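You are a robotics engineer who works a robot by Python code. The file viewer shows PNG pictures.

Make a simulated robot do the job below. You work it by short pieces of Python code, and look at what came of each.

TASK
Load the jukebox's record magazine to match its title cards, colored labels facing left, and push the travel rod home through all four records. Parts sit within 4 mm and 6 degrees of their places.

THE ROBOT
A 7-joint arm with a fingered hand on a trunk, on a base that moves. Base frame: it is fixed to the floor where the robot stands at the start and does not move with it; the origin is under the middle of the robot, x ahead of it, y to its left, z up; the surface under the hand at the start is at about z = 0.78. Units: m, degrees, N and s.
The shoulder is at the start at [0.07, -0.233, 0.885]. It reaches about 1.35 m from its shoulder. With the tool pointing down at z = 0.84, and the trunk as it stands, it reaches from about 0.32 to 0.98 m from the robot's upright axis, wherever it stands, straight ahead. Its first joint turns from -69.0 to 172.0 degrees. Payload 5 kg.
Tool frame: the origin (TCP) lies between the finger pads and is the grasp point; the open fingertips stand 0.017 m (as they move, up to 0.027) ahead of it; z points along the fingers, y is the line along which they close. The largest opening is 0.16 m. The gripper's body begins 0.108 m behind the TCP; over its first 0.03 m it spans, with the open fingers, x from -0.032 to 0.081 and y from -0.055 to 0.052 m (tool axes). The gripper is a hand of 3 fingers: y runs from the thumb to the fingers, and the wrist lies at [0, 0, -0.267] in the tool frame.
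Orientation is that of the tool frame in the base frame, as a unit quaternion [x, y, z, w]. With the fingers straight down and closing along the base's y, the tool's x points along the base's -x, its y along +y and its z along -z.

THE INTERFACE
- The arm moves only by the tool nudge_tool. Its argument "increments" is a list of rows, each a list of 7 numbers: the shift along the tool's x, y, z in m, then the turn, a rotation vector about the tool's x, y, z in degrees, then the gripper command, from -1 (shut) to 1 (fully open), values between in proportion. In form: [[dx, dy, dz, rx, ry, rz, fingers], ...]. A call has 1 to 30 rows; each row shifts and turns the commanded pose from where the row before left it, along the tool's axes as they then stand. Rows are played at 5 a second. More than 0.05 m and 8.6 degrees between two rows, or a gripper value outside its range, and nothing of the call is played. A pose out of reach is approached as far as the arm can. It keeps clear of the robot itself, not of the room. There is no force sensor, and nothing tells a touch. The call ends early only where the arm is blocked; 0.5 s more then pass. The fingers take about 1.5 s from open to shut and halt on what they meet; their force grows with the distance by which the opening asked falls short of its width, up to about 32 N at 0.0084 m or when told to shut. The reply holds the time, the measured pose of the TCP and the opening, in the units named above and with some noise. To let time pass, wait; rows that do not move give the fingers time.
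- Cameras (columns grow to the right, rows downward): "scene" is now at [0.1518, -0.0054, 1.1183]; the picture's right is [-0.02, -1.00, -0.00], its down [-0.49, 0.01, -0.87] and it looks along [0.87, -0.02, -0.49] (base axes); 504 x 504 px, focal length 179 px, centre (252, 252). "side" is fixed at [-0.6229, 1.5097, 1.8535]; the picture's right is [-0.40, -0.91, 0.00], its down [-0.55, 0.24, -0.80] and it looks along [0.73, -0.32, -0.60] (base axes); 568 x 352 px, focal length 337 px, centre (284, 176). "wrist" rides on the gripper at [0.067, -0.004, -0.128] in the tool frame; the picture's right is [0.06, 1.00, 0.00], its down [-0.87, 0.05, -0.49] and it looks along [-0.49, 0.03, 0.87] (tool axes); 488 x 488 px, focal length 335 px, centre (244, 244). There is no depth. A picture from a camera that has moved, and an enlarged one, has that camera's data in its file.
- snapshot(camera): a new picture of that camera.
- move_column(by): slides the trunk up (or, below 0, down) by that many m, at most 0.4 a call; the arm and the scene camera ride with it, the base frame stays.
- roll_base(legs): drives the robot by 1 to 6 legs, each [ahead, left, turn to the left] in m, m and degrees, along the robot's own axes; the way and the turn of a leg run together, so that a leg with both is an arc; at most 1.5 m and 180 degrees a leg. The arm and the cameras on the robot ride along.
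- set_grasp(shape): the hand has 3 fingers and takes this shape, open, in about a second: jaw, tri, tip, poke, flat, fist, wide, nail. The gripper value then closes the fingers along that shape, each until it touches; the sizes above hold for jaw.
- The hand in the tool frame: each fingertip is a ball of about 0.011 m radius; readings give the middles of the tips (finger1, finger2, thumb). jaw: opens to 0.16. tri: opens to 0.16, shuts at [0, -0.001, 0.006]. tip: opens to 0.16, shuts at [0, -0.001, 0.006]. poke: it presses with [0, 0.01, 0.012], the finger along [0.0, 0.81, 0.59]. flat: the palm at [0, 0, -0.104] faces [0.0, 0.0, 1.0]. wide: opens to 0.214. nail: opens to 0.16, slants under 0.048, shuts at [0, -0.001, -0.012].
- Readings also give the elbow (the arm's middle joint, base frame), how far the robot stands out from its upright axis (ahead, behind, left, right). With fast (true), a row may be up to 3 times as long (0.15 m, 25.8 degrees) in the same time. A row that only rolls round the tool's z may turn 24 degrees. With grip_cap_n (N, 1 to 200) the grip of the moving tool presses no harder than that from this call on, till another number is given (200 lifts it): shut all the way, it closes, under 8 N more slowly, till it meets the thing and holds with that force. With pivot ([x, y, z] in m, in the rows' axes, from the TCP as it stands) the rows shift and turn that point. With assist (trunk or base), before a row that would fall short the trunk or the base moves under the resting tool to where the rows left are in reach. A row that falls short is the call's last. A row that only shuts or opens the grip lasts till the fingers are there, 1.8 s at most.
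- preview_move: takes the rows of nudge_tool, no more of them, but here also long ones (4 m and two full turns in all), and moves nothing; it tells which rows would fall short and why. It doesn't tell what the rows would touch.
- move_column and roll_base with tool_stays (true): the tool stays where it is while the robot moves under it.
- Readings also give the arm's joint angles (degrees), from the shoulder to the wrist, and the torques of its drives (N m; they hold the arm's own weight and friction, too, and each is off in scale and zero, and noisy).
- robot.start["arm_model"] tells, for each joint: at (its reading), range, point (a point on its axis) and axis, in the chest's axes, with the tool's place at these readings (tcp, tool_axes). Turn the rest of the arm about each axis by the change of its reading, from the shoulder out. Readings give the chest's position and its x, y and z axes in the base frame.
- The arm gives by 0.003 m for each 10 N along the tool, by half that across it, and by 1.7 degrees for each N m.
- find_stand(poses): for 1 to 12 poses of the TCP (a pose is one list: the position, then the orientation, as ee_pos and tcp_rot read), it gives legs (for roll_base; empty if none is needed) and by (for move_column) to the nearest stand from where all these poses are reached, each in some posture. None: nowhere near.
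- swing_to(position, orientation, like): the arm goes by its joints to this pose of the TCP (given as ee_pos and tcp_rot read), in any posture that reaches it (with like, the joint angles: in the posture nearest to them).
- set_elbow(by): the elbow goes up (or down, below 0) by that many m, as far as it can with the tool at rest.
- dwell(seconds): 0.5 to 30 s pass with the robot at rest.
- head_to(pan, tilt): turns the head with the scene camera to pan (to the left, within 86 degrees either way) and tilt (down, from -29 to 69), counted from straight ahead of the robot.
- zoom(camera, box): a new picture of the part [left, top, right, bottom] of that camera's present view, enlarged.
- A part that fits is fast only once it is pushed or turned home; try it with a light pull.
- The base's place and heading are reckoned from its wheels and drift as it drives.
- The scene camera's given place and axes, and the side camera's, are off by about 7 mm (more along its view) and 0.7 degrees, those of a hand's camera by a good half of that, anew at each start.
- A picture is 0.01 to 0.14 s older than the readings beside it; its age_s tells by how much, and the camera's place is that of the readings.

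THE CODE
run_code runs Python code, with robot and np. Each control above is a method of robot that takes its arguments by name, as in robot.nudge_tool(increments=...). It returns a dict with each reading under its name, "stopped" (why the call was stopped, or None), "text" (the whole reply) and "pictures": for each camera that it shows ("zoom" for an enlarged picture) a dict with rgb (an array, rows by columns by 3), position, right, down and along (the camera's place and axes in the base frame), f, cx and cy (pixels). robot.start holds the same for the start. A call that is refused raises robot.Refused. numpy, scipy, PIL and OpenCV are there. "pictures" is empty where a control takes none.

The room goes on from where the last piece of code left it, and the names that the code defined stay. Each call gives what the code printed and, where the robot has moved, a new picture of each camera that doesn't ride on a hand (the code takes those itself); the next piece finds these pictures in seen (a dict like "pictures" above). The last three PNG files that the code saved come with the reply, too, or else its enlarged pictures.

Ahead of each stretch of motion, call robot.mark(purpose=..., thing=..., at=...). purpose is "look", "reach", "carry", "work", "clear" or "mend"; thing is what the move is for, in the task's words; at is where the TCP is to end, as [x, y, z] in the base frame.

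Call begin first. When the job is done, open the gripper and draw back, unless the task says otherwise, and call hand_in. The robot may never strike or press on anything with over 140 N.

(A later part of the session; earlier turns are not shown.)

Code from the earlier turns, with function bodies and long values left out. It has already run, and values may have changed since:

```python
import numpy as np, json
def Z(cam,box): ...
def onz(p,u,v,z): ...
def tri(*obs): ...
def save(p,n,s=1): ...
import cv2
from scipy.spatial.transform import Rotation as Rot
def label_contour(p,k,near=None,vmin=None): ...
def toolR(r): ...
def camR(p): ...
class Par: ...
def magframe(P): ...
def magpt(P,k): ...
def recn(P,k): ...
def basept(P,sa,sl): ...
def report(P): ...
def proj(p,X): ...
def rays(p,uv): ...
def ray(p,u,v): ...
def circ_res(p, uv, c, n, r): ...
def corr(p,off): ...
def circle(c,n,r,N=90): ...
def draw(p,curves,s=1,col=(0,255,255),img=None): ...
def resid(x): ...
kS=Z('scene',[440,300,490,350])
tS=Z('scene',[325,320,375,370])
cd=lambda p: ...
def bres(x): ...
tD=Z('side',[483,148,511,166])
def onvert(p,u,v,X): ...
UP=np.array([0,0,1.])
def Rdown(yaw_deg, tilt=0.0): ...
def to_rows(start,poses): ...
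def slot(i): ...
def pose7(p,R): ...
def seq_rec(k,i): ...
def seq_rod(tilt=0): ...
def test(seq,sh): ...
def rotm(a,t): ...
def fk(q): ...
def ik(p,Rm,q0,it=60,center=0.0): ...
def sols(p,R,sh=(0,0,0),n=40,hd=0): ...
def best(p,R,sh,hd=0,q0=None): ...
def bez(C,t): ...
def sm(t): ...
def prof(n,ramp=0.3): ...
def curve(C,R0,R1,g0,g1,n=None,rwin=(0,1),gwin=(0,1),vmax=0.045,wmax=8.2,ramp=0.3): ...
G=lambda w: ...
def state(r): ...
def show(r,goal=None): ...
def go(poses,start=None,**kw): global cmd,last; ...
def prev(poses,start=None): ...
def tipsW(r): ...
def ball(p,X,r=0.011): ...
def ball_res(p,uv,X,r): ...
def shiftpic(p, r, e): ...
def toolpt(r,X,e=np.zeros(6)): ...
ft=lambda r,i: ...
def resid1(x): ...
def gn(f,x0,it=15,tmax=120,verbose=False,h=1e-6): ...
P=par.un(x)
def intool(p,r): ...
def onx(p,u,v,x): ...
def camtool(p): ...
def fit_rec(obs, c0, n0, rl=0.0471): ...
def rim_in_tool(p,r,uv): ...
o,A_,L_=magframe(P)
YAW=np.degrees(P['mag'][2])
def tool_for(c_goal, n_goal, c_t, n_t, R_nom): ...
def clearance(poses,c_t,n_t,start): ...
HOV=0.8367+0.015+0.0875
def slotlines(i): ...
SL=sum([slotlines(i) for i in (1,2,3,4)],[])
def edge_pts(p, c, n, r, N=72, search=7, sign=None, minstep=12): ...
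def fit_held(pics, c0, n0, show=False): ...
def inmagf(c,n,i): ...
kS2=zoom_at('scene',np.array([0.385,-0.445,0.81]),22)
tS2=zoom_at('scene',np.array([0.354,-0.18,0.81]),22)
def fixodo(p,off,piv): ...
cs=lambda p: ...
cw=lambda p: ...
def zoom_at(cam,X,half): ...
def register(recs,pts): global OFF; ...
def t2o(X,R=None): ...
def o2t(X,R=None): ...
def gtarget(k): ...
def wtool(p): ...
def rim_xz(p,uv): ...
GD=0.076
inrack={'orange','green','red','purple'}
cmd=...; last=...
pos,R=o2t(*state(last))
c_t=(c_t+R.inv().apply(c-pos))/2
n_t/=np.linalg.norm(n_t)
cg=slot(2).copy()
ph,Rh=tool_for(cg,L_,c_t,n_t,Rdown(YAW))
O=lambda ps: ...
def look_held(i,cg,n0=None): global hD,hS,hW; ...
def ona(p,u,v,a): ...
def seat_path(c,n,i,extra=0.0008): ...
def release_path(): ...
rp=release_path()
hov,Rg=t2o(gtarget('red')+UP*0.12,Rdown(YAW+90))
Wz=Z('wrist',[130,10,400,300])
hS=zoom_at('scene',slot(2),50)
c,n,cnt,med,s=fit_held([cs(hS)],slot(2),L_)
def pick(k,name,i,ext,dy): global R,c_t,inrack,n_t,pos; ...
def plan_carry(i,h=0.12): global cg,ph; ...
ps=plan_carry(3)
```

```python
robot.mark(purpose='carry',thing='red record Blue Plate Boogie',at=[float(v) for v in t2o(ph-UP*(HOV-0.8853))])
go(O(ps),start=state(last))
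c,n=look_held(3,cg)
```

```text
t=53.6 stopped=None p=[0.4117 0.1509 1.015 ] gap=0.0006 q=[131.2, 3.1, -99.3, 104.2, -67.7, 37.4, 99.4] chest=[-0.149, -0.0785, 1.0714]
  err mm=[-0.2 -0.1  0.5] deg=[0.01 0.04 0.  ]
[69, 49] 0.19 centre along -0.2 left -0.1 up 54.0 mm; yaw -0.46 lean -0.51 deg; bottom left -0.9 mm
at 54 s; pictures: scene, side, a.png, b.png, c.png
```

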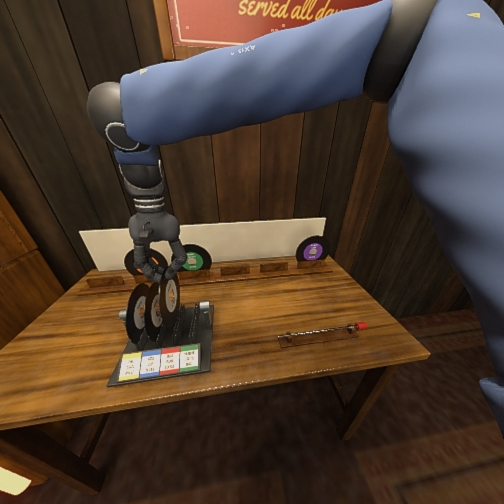

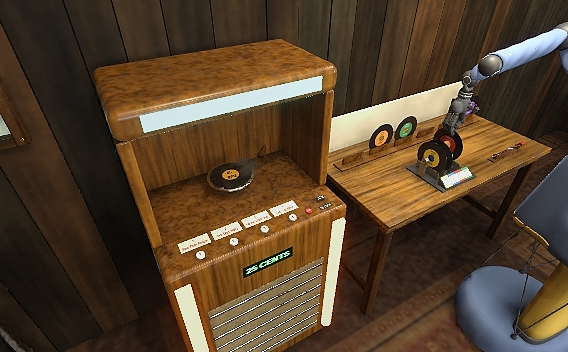

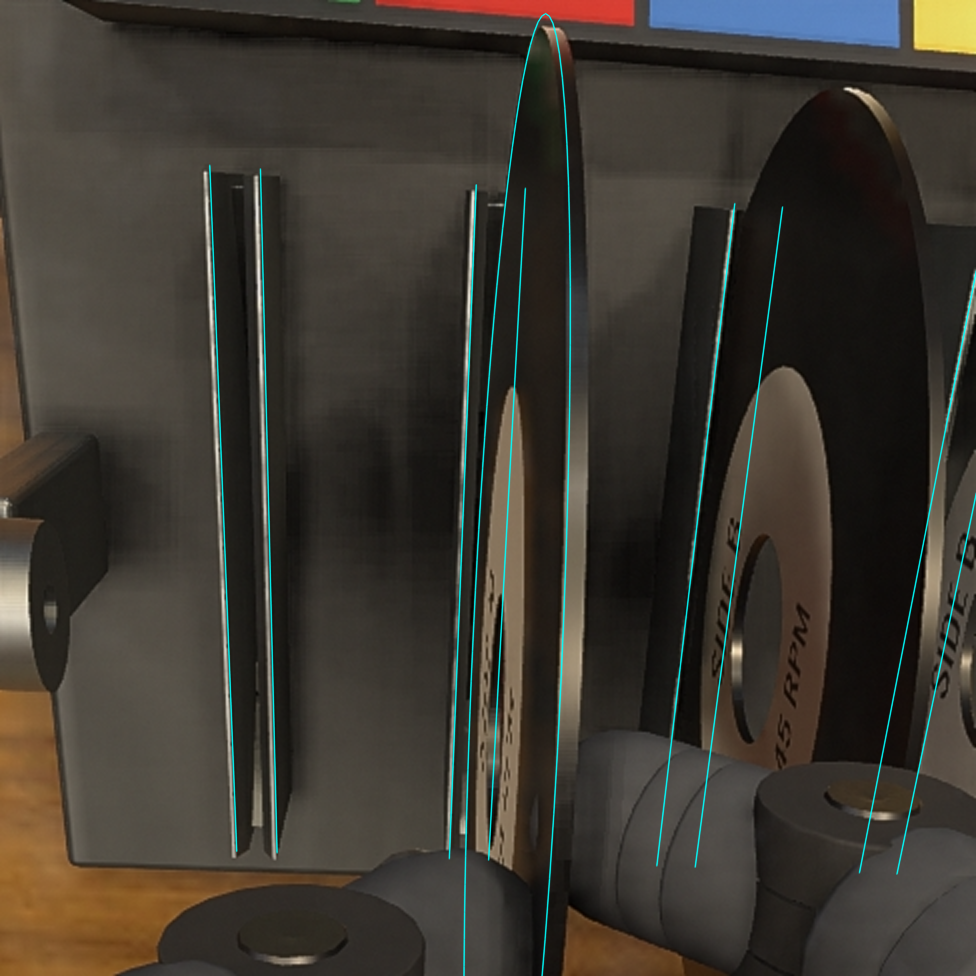

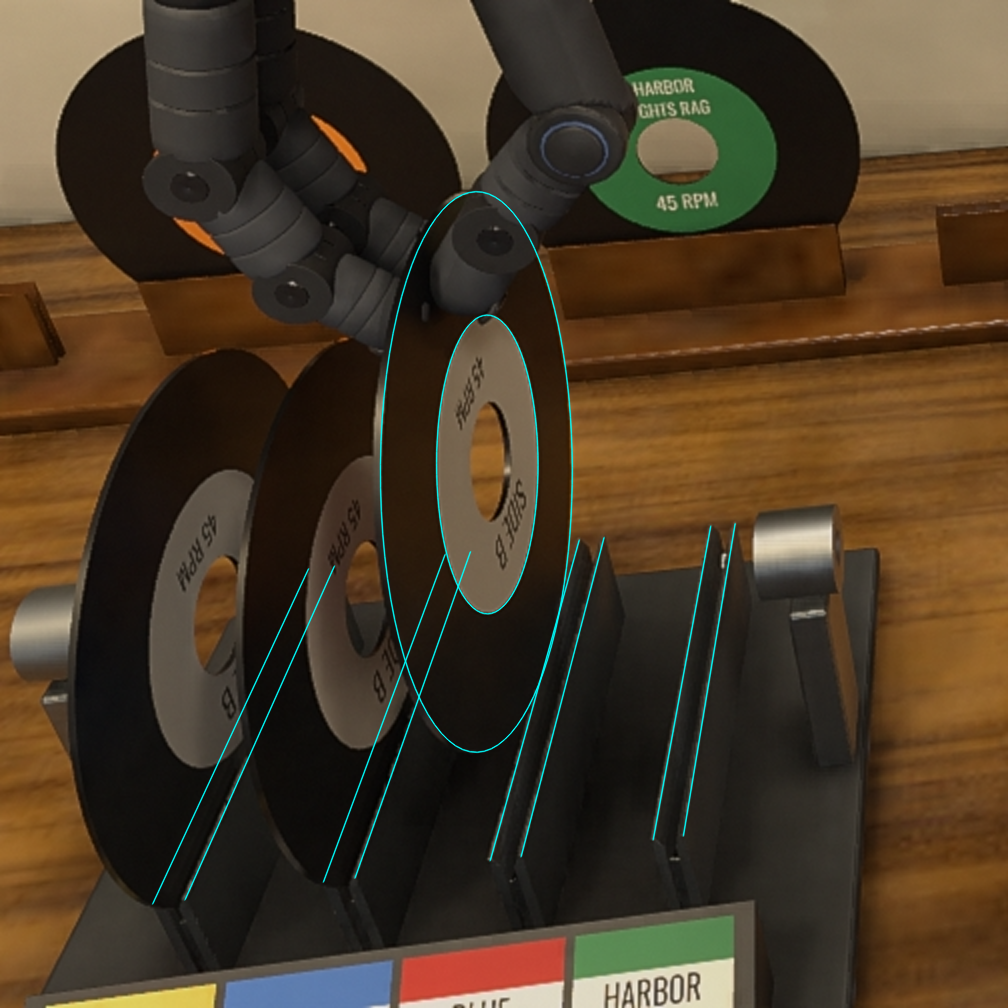

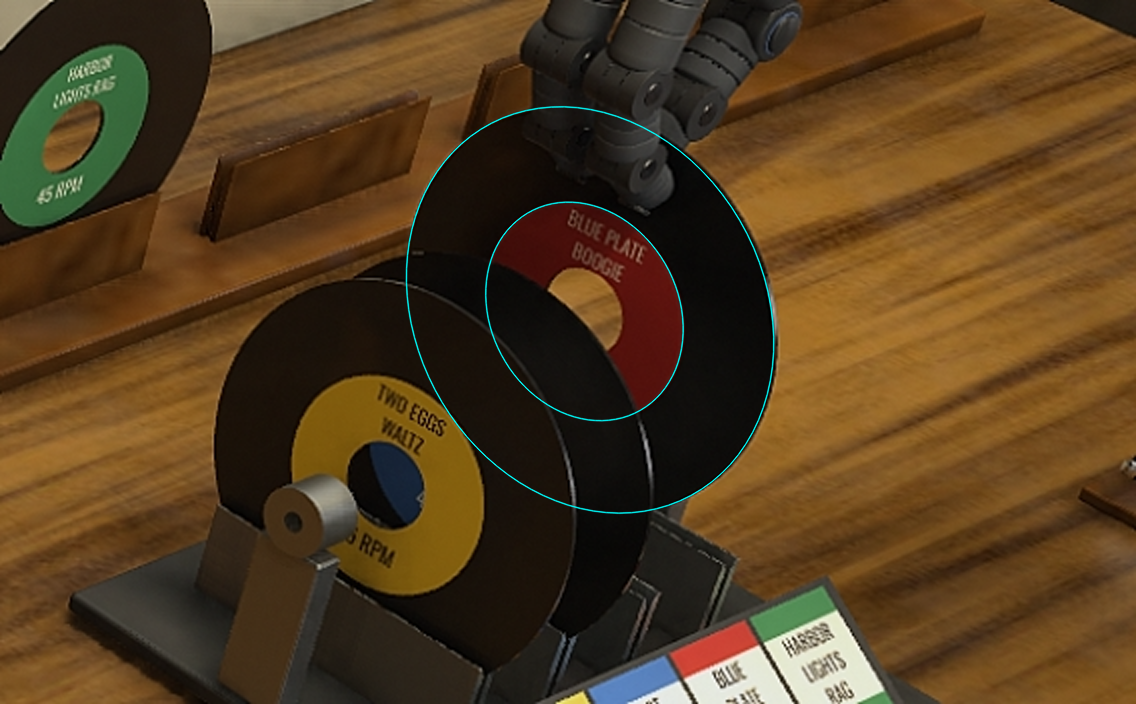

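```python
ps=seat_path(c,n,3,extra=0.0003)
robot.mark(purpose='carry',thing='red record Blue Plate Boogie',at=[float(v) for v in ps[-1][0]])
go(ps)
hS=zoom_at('scene',slot(3),50)
c,n,cnt,med,s=fit_held([cs(hS)],slot(3),L_); print(cnt,round(med,2),inmagf(c,n,3),s)
save(draw(cs(hS),[circle(slot(3)-L_*0.001,L_,r) for r in (0.0875,0.0471)],2),'b.png')
save(robot.snapshot(camera='wrist')['pictures']['wrist'],'a.png',2)
```

```text
t=55.4 stopped=None p=[0.4136 0.1506 0.9611] gap=0.0007 q=[127.4, 3.1, -100.7, 106.9, -65.5, 32.3, 101.1] chest=[-0.149, -0.0785, 1.0715]
  err mm=[1.5 0.1 0.9] deg=[ 0.09 -0.    0.12]
[66] 0.1 centre along -0.1 left 0.0 up -0.0 mm; yaw -0.06 lean -0.24 deg; bottom left -0.4 mm [0.0011 0.0006 0.0012 0.0016 0.0015]
at 55 s; pictures: scene, side, b.png, a.png
```

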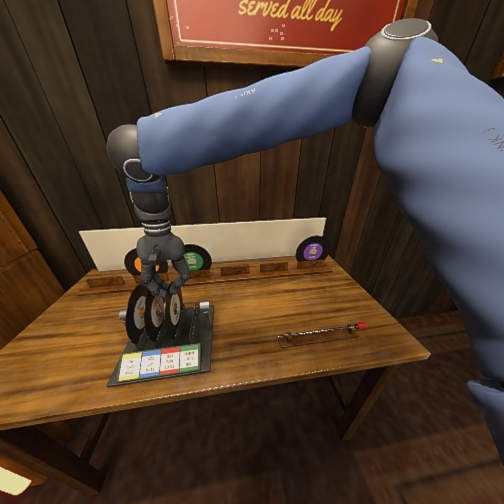

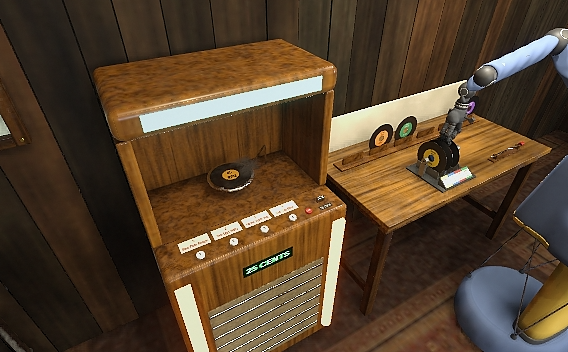

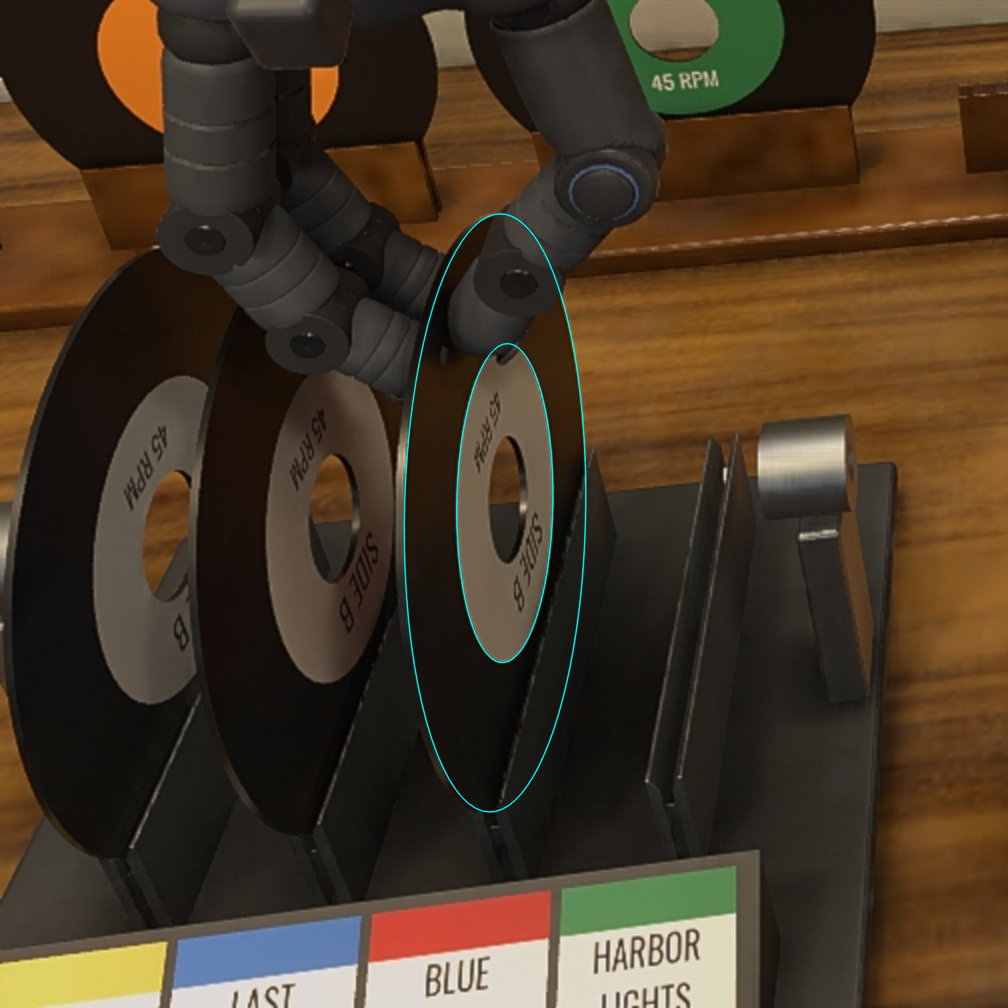

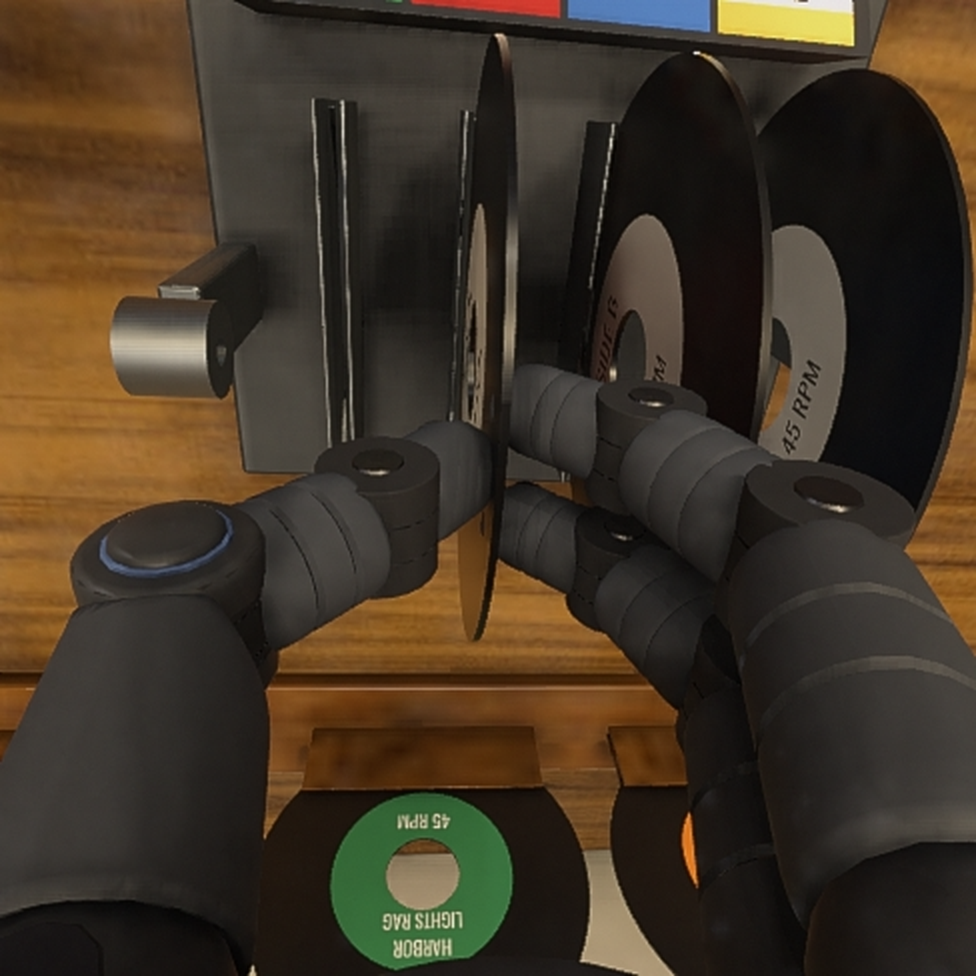

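```python
rp=release_path(); rp.append((rp[-1][0]+UP*0.022,rp[-1][1],G(0.02)))
hov,Rg=t2o(gtarget('green')+UP*0.12,Rdown(YAW+90))
ps=curve([rp[-1][0],rp[-1][0]+UP*0.05,hov+UP*0.05,hov],rp[-1][1],Rg,G(0.02),G(0.035),rwin=(0.03,0.97),gwin=(0,0.3),ramp=0.2)
pv=prev(rp+ps+[(hov-UP*0.045,Rg,0),(hov+UP*0.03,Rg,0)]); print(len(ps),pv); assert pv.startswith('every')
robot.mark(purpose='clear',thing='red record Blue Plate Boogie',at=[float(v) for v in rp[-1][0]])
go(rp)
robot.mark(purpose='reach',thing='green record Harbor Lights Rag',at=[float(v) for v in hov-UP*0.044])
go(ps)
Wz=Z('wrist',[130,10,400,300])
save(draw(cw(Wz),[circle(P['rgreen'][:3]+A_*0.001,recn(P,'green'),0.0875)],2),'a.png')
hS=zoom_at('scene',slot(3),50)
c,n,cnt,med,s=fit_held([cs(hS)],slot(3),L_); print(cnt,round(med,2),inmagf(c,n,3),s)
save(draw(cs(hS),[circle(slot(3)-L_*0.001,L_,r) for r in (0.0875,0.0471)],2),'b.png')
```

```text
14 every row is in reach
t=56.9 stopped=None p=[0.4128 0.1483 1.0024] gap=0.0182 q=[130.3, 3.7, -99.7, 105.2, -66.8, 36.1, 99.5] chest=[-0.1492, -0.0784, 1.0711]
  err mm=[0.3 0.7 0.2] deg=[ 0.18  0.24 -0.22]
t=60.7 stopped=None p=[0.6887 0.1726 1.0046] gap=0.0343 q=[132.7, -15.7, -134.0, 64.0, -53.7, 60.0, -13.3] chest=[-0.1472, -0.0768, 1.0715]
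  err mm=[ 1.6 -1.2 -0.8] deg=[0.16 0.01 0.02]
[72] 0.08 centre along 0.2 left -2.3 up -0.0 mm; yaw -0.20 lean 1.53 deg; bottom left 0.1 mm [0.0007 0.0004 0.0007 0.0013 0.0013]
at 61 s; pictures: scene, side, a.png, b.png
```

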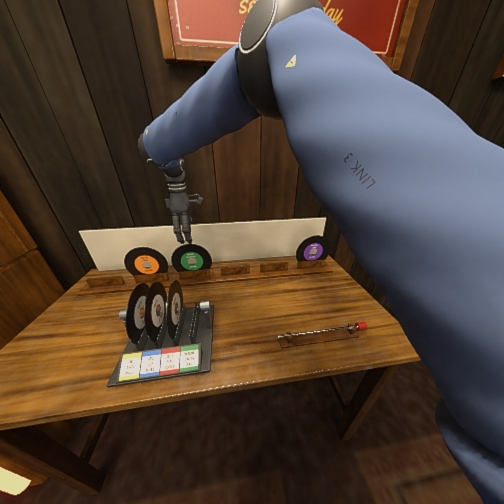

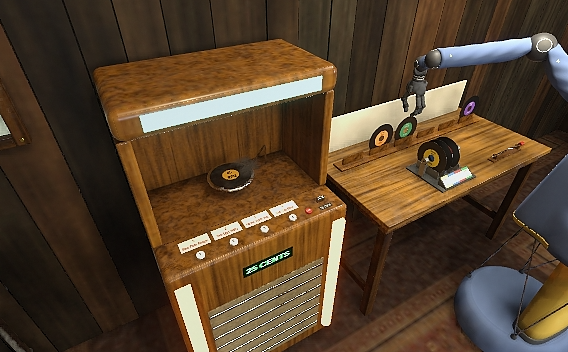

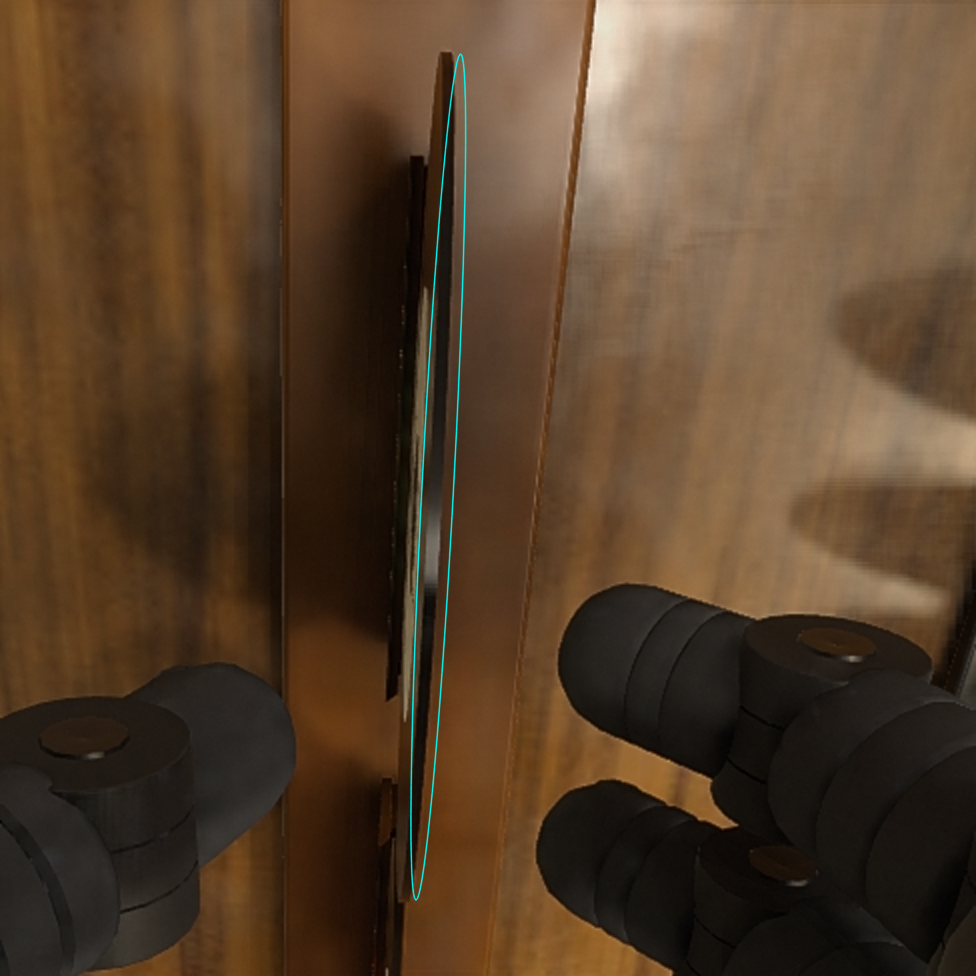

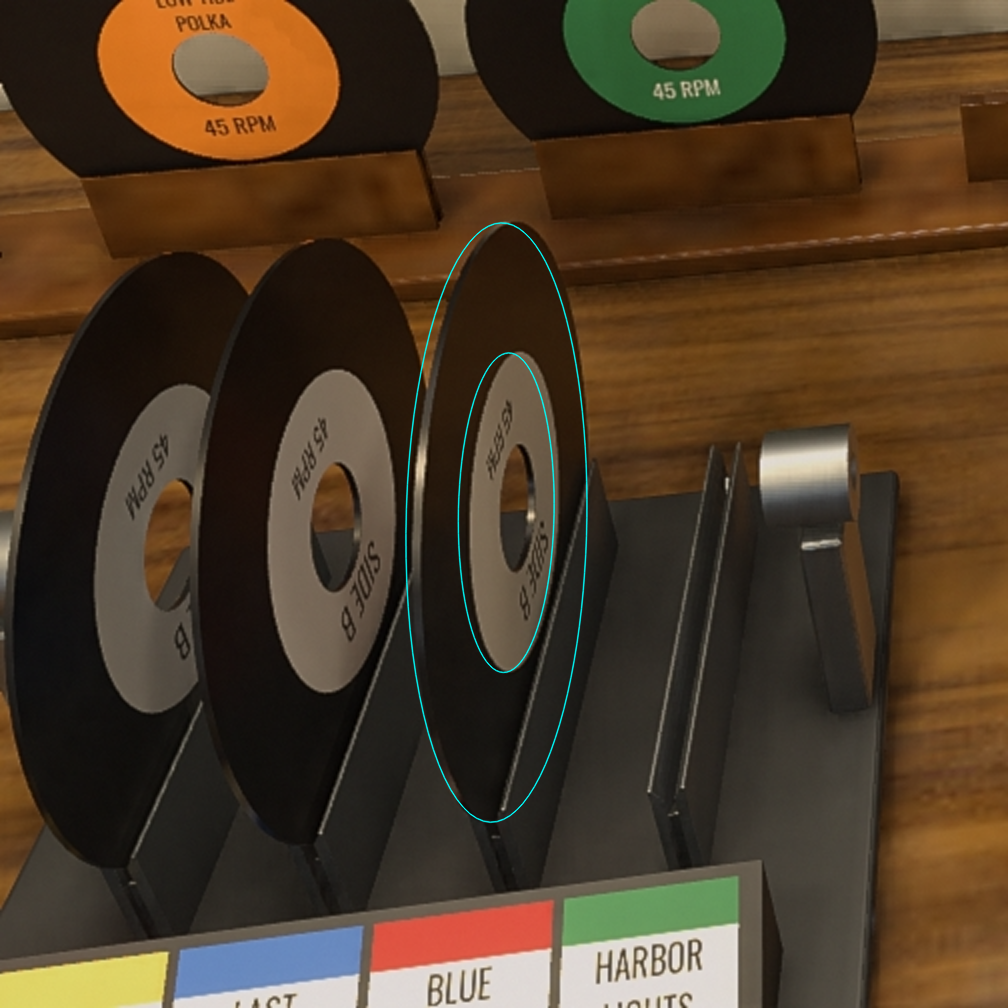

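```python
pick('green','green record Harbor Lights Rag',4,[(446,52),(405,900)],0.0)
inmag=[1,2,3]
ps=plan_carry(4)
```

```text
[0.0019 0.1199]
t=63.3 stopped=None p=[0.6861 0.1732 0.9639] gap=0.0 q=[128.4, -14.1, -129.6, 65.0, -58.9, 53.5, -15.6] chest=[-0.1492, -0.0771, 1.072]
  err mm=[-1.   0.1  2.4] deg=[0.16 0.01 0.02]
[[0.0155, 0.0097, 0.0058], [-0.0148, 0.0093, 0.0061], [-0.0002, -0.0117, 0.0041]]
t=65.1 stopped=None p=[0.6862 0.1739 1.0331] gap=0.0 q=[132.6, -15.8, -131.9, 60.8, -61.0, 60.9, -19.4] chest=[-0.1494, -0.0769, 1.072]
  err mm=[-0.9  0.8 -0.4] deg=[0.16 0.01 0.02]
[[0.0155, 0.0097, 0.0058], [-0.0148, 0.0093, 0.0061], [0.0003, -0.0105, 0.0045]]
[72, 72] 0.16365620910962503 [ 0.0014 -0.0047  0.0759] [-0.0059  0.9983  0.058 ]
18 {'postR': 29, 'walls': 15, 'orange': 30, 'slot3': 39} every row is in reach
at 65 s; pictures: scene, side, b.png, a.png
```

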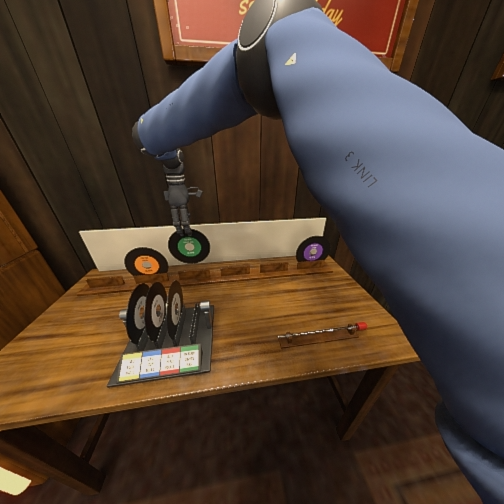

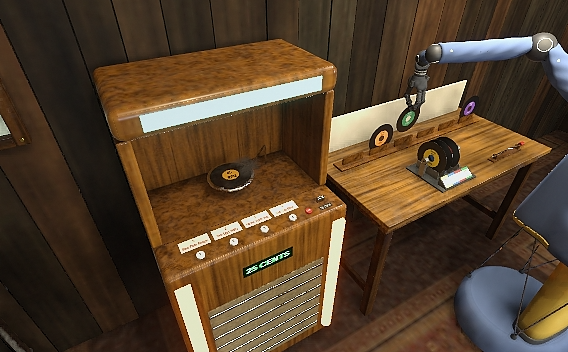

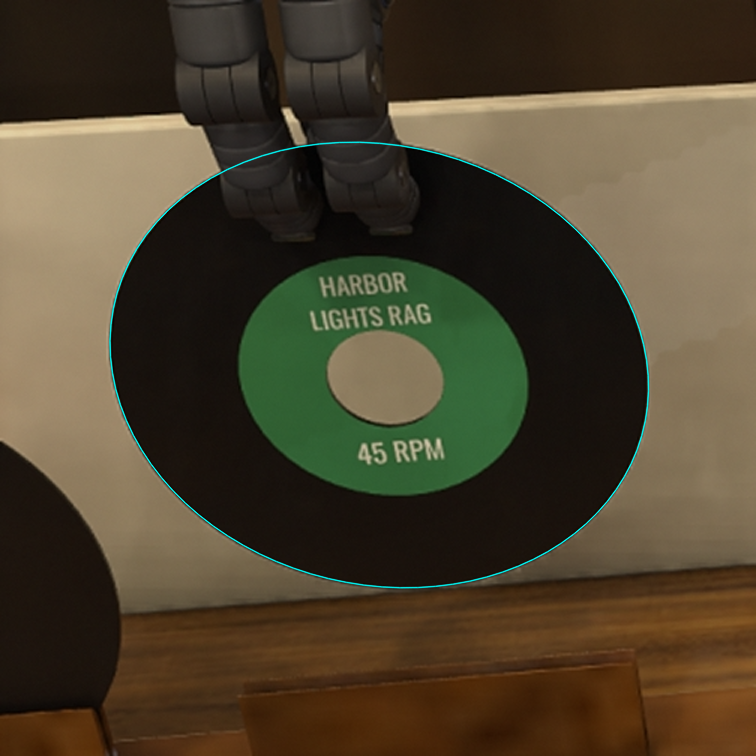

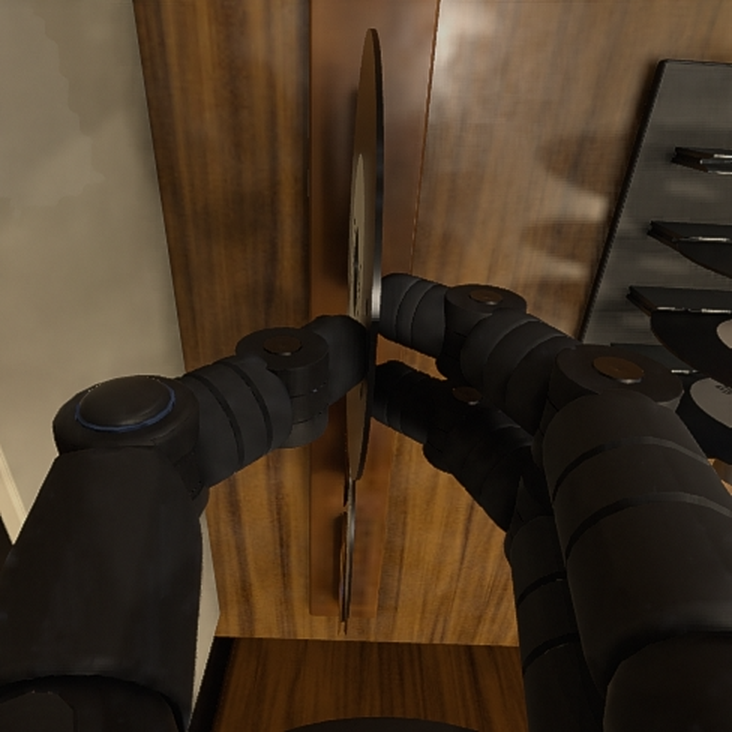

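```python
robot.mark(purpose='carry',thing='green record Harbor Lights Rag',at=[float(v) for v in t2o(ph-UP*(HOV-0.8853))])
go(O(ps),start=state(last))
c,n=look_held(4,cg)
W20=robot.snapshot(camera='wrist')['pictures']['wrist']; r20=last
```

```text
t=69.7 stopped=None p=[0.4179 0.1037 1.0151] gap=0.0 q=[130.7, 7.9, -99.3, 108.0, -69.1, 36.7, 97.8] chest=[-0.1495, -0.0778, 1.0717]
  err mm=[ 1.6  1.7 -0.2] deg=[-0.01  0.15  0.06]
[72, 49] 0.21 centre along 0.4 left 0.6 up 53.6 mm; yaw -0.05 lean -0.48 deg; bottom left -0.1 mm
at 70 s; pictures: scene, side, a.png, b.png, c.png
```

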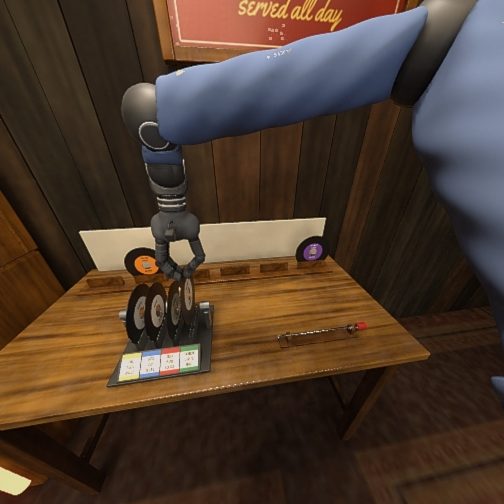

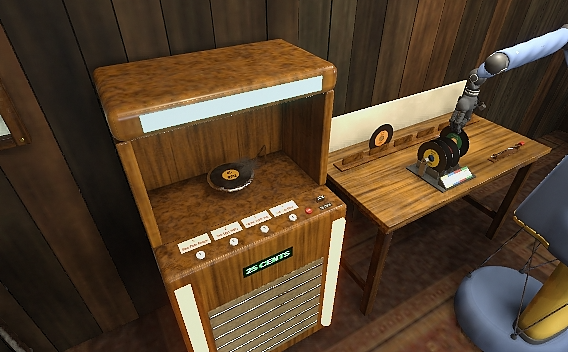

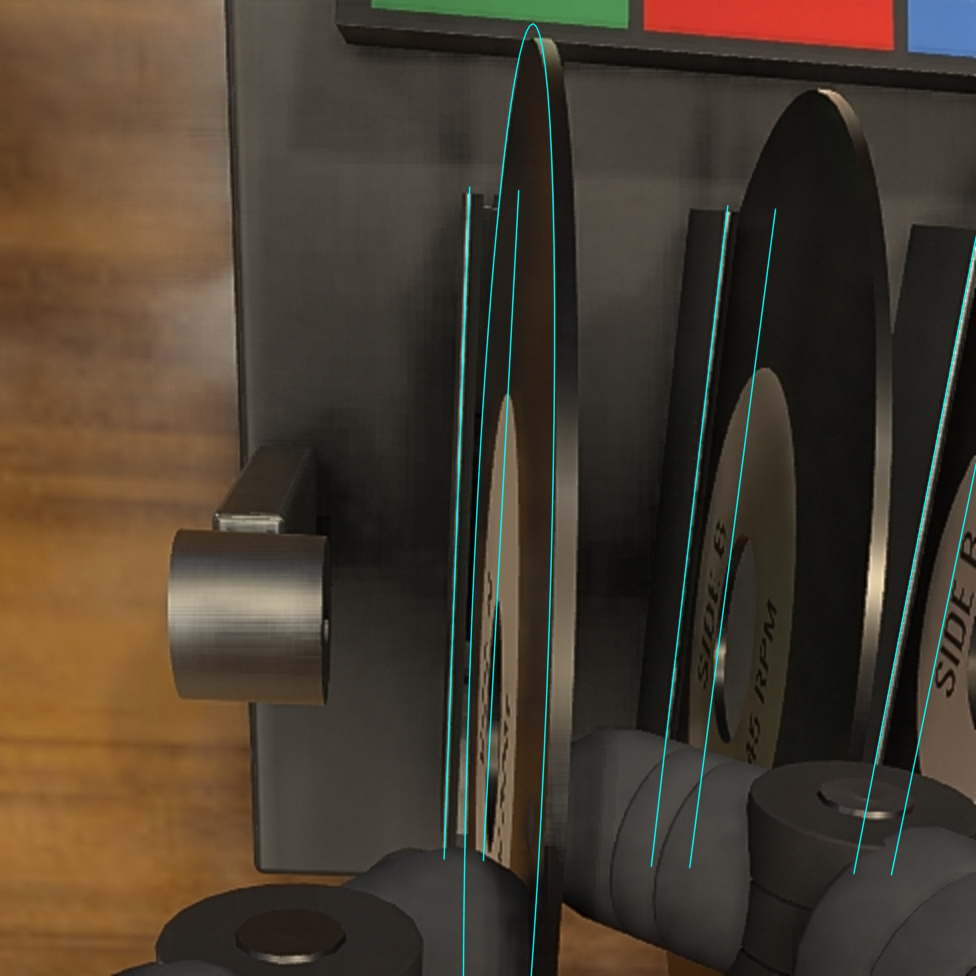

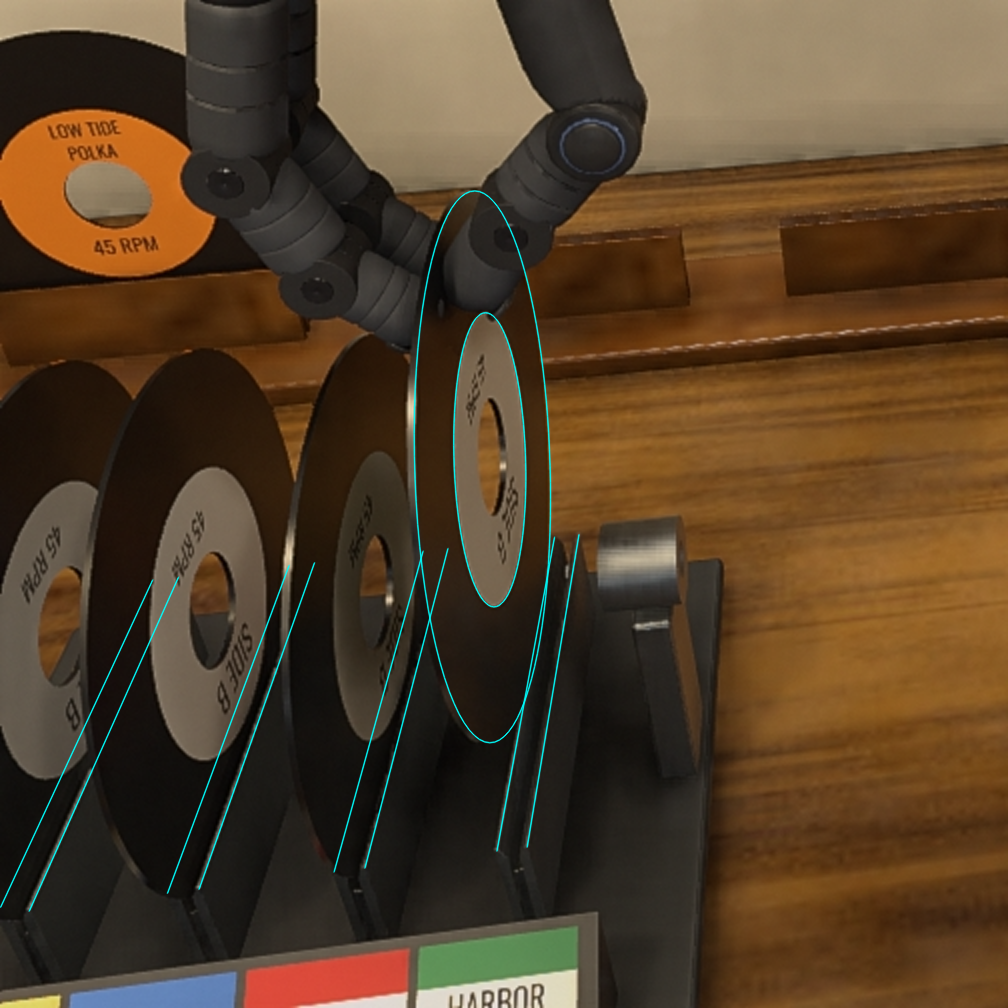

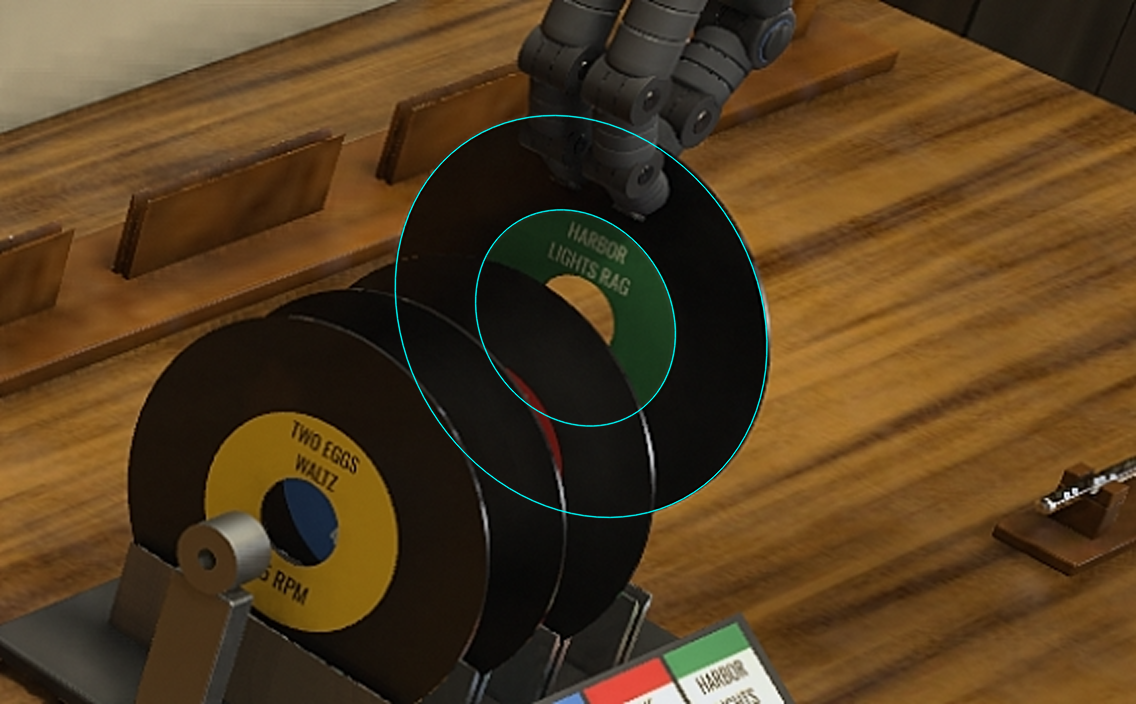

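```python
ps=seat_path(c,n,4,extra=0.0003)
robot.mark(purpose='carry',thing='green record Harbor Lights Rag',at=[float(v) for v in ps[-1][0]])
go(ps)
hS=zoom_at('scene',slot(4),50)
c,n,cnt,med,s=fit_held([cs(hS)],slot(4),L_); print(cnt,round(med,2),inmagf(c,n,4),s)
save(draw(cs(hS),[circle(slot(4)-L_*0.001,L_,r) for r in (0.0875,0.0471)],2),'a.png')
kS3=zoom_at('scene',np.array([0.385,-0.445,0.81]),20); tS3=zoom_at('scene',np.array([0.354,-0.18,0.81]),20)
save(np.hstack([kS3['rgb'],tS3['rgb']]),'b.png',1.5)
```

```text
t=71.7 stopped=None p=[0.417  0.1006 0.9608] gap=0.0 q=[127.0, 8.1, -100.7, 110.8, -66.7, 31.6, 100.0] chest=[-0.1496, -0.0779, 1.0716]
  err mm=[ 0.9 -0.2 -0.5] deg=[ 0.09  0.13 -0.11]
[64] 0.12 centre along 0.4 left -0.5 up -0.4 mm; yaw -0.09 lean 0.05 deg; bottom left -0.4 mm [0.0016 0.0007 0.0018 0.0015 0.0016]
at 72 s; pictures: scene, side, a.png, b.png
```

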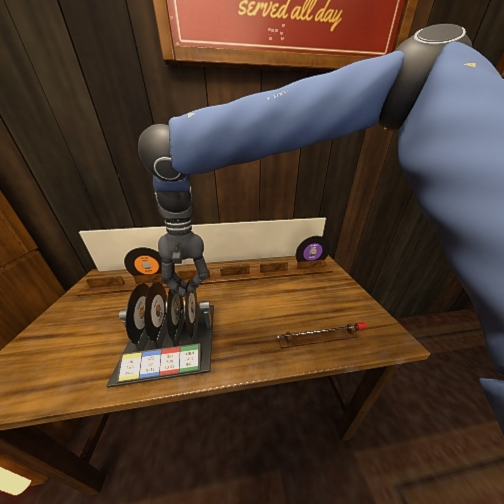

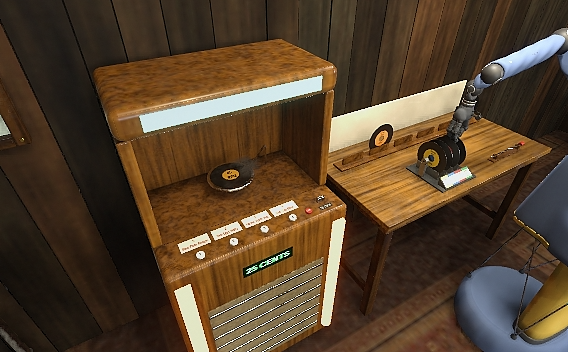

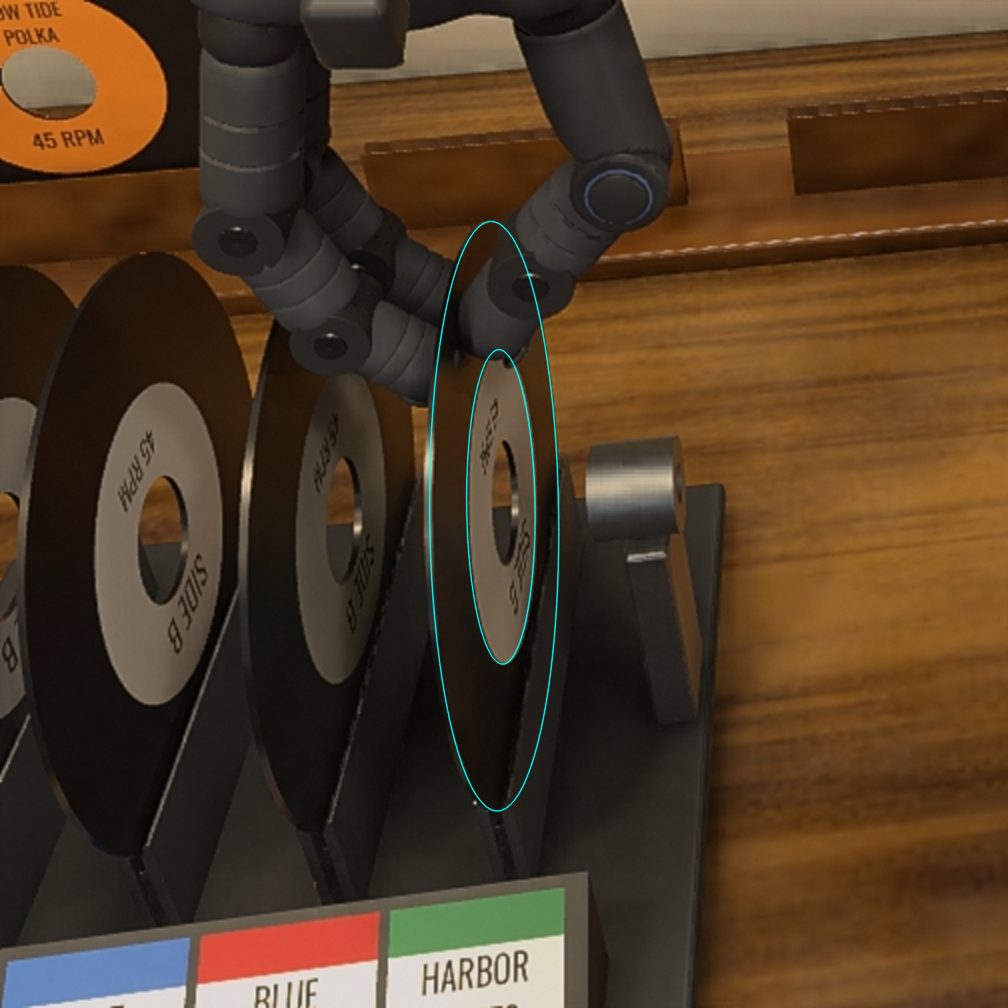

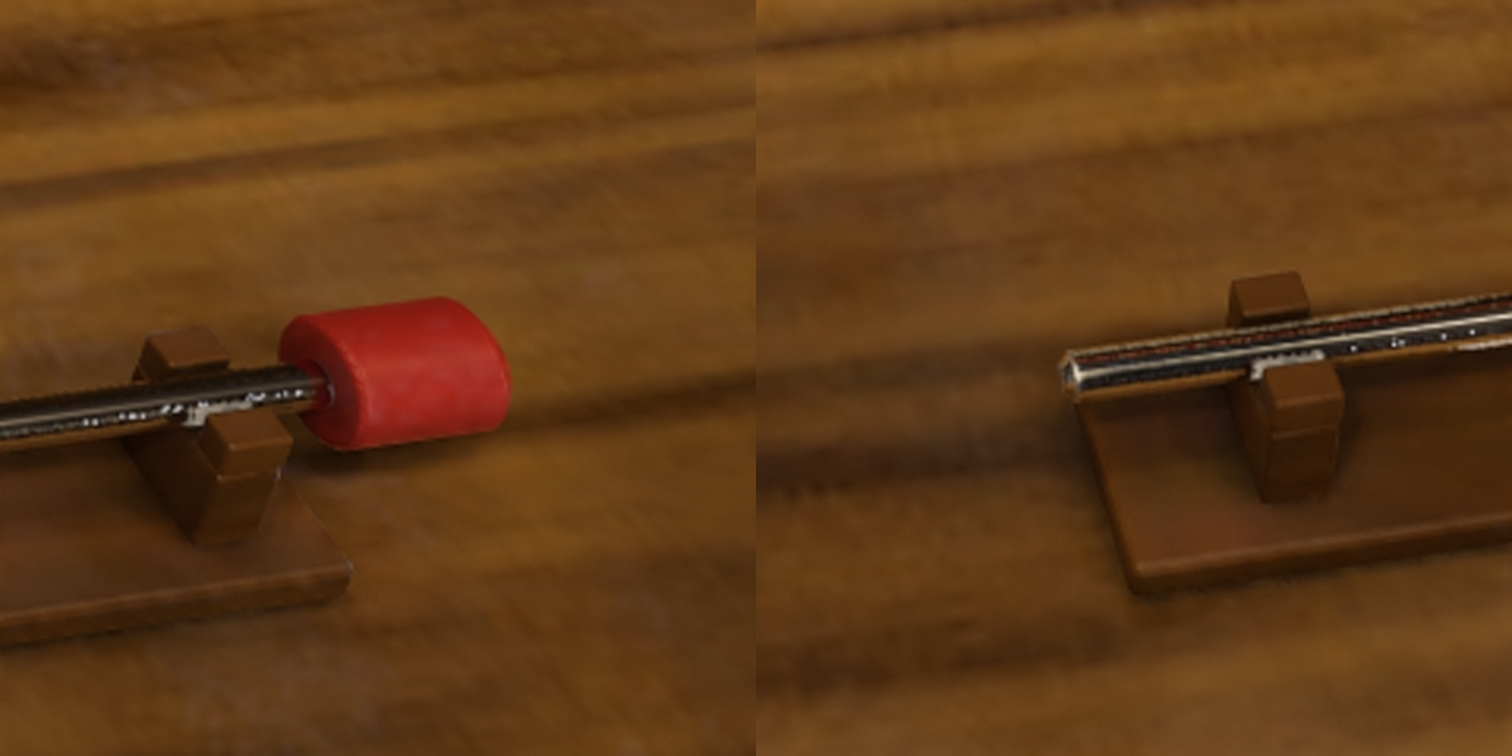

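```python
def redmask(p):
    a=p['rgb'].astype(float); r,g,b=a[...,0],a[...,1],a[...,2]
    m=((r>45)&(g<0.42*r+0)&(b>0.55*g))|((r>120)&(b>0.8*g)&(g<0.7*r))
    m=cv2.morphologyEx(m.astype(np.uint8),cv2.MORPH_OPEN,np.ones((3,3),np.uint8))
    return m
def redhull(p,near=None):
    m=redmask(p); nlab,lab,st,cen=cv2.connectedComponentsWithStats(m)
    j=1+np.argmax(st[1:,4]); ys,xs=np.nonzero(lab==j)
    return cv2.convexHull(np.c_[xs,ys].astype(np.int32))[:,0,:]+0.5
DIRS=np.array([[np.cos(t),np.sin(t)] for t in np.linspace(0,2*np.pi,25)[:-1]])
def knob_pts(f,u,r,l,bev=0.0015):
    return np.vstack([circle(f-u*s,u,rr,120) for s,rr in((0,r-bev),(bev*.3,r-bev*.3),(bev,r),(l-bev,r),(l-bev*.3,r-bev*.3),(l,r-bev))])
def sil_res(p,h,X): return (proj(p,X)@DIRS.T).max(0)-((h@DIRS.T).max(0)+0.5)
c0=lambda p:corr(p,P['scene'])
KO=[(c0(kS),redhull(kS)),(c0(kS2),redhull(kS2)),(cs(kS3),redhull(kS3))]
TO=[(c0(tS),np.array([957-756,371])/1.5),(c0(tS2),np.array([1050-756,383])/1.5),(cs(tS3),np.array([1072-756,376])/1.5),(cd(tD),np.array([394,345])/2)]
def f(x):
    F=x[:3]; u=np.array([-np.sin(x[3]),np.cos(x[3]),0]); X=knob_pts(F,u,x[4],x[5])
    return np.concatenate([sil_res(p,h,X)/3 for p,h in KO]+[(proj(p,F+u*x[6])-uv)/2 for p,uv in TO])
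xk,r,s=gn(f,[0.3836,-0.4348,0.81,0.112,0.014,0.035,0.267],h=1e-5); print(xk,s,np.round(r,1))
KF=xk[:3]; KU=np.array([-np.sin(xk[3]),np.cos(xk[3]),0]); KR,KL,RL=xk[4:]
print('knob face in mag frame',(KF-o)@A_,(KF-o)@L_)
save(np.hstack([draw(p,[circle(KF-KU*s_,KU,KR) for s_ in (0,KL)]) for p,h in KO]),'a.png')
```

```text
[ 0.3825 -0.4356  0.8102  0.1087  0.0101  0.0249  0.2686] [0.0002 0.0005 0.0004 0.0008 0.0001 0.0005 0.0004] [ 0.1  0.  -0.1  0.1  0.2  1.1 -0.8 -2.  -1.3  1.9 -0.7 -1.9 -1.8 -0.9
  0.7  0.8 -0.5 -1.  -1.6 -1.2 -0.5 -0.1  0.   0.2  0.6  1.   1.2  1.5
  1.7  1.9 -0.3 -1.9 -2.5 -2.7 -0.9  2.3  6.2  4.3  2.6  1.1  0.2 -0.4
  0.1 -1.  -0.8 -0.3 -0.   0.3 -0.4 -0.4 -0.4 -0.4 -0.3  0.1 -1.1 -1.8
 -1.5 -0.9  0.2 -0.5 -0.6  0.1 -0.8 -1.3 -1.4 -1.  -0.2 -0.7 -0.5 -0.2
 -0.5 -0.6  0.2 -0.8 -0.   1.  -0.2 -0.1  0.   0.4]
knob face in mag frame -0.09113767063749739 -0.6023965126876845
at 72 s; pictures: a.png
```

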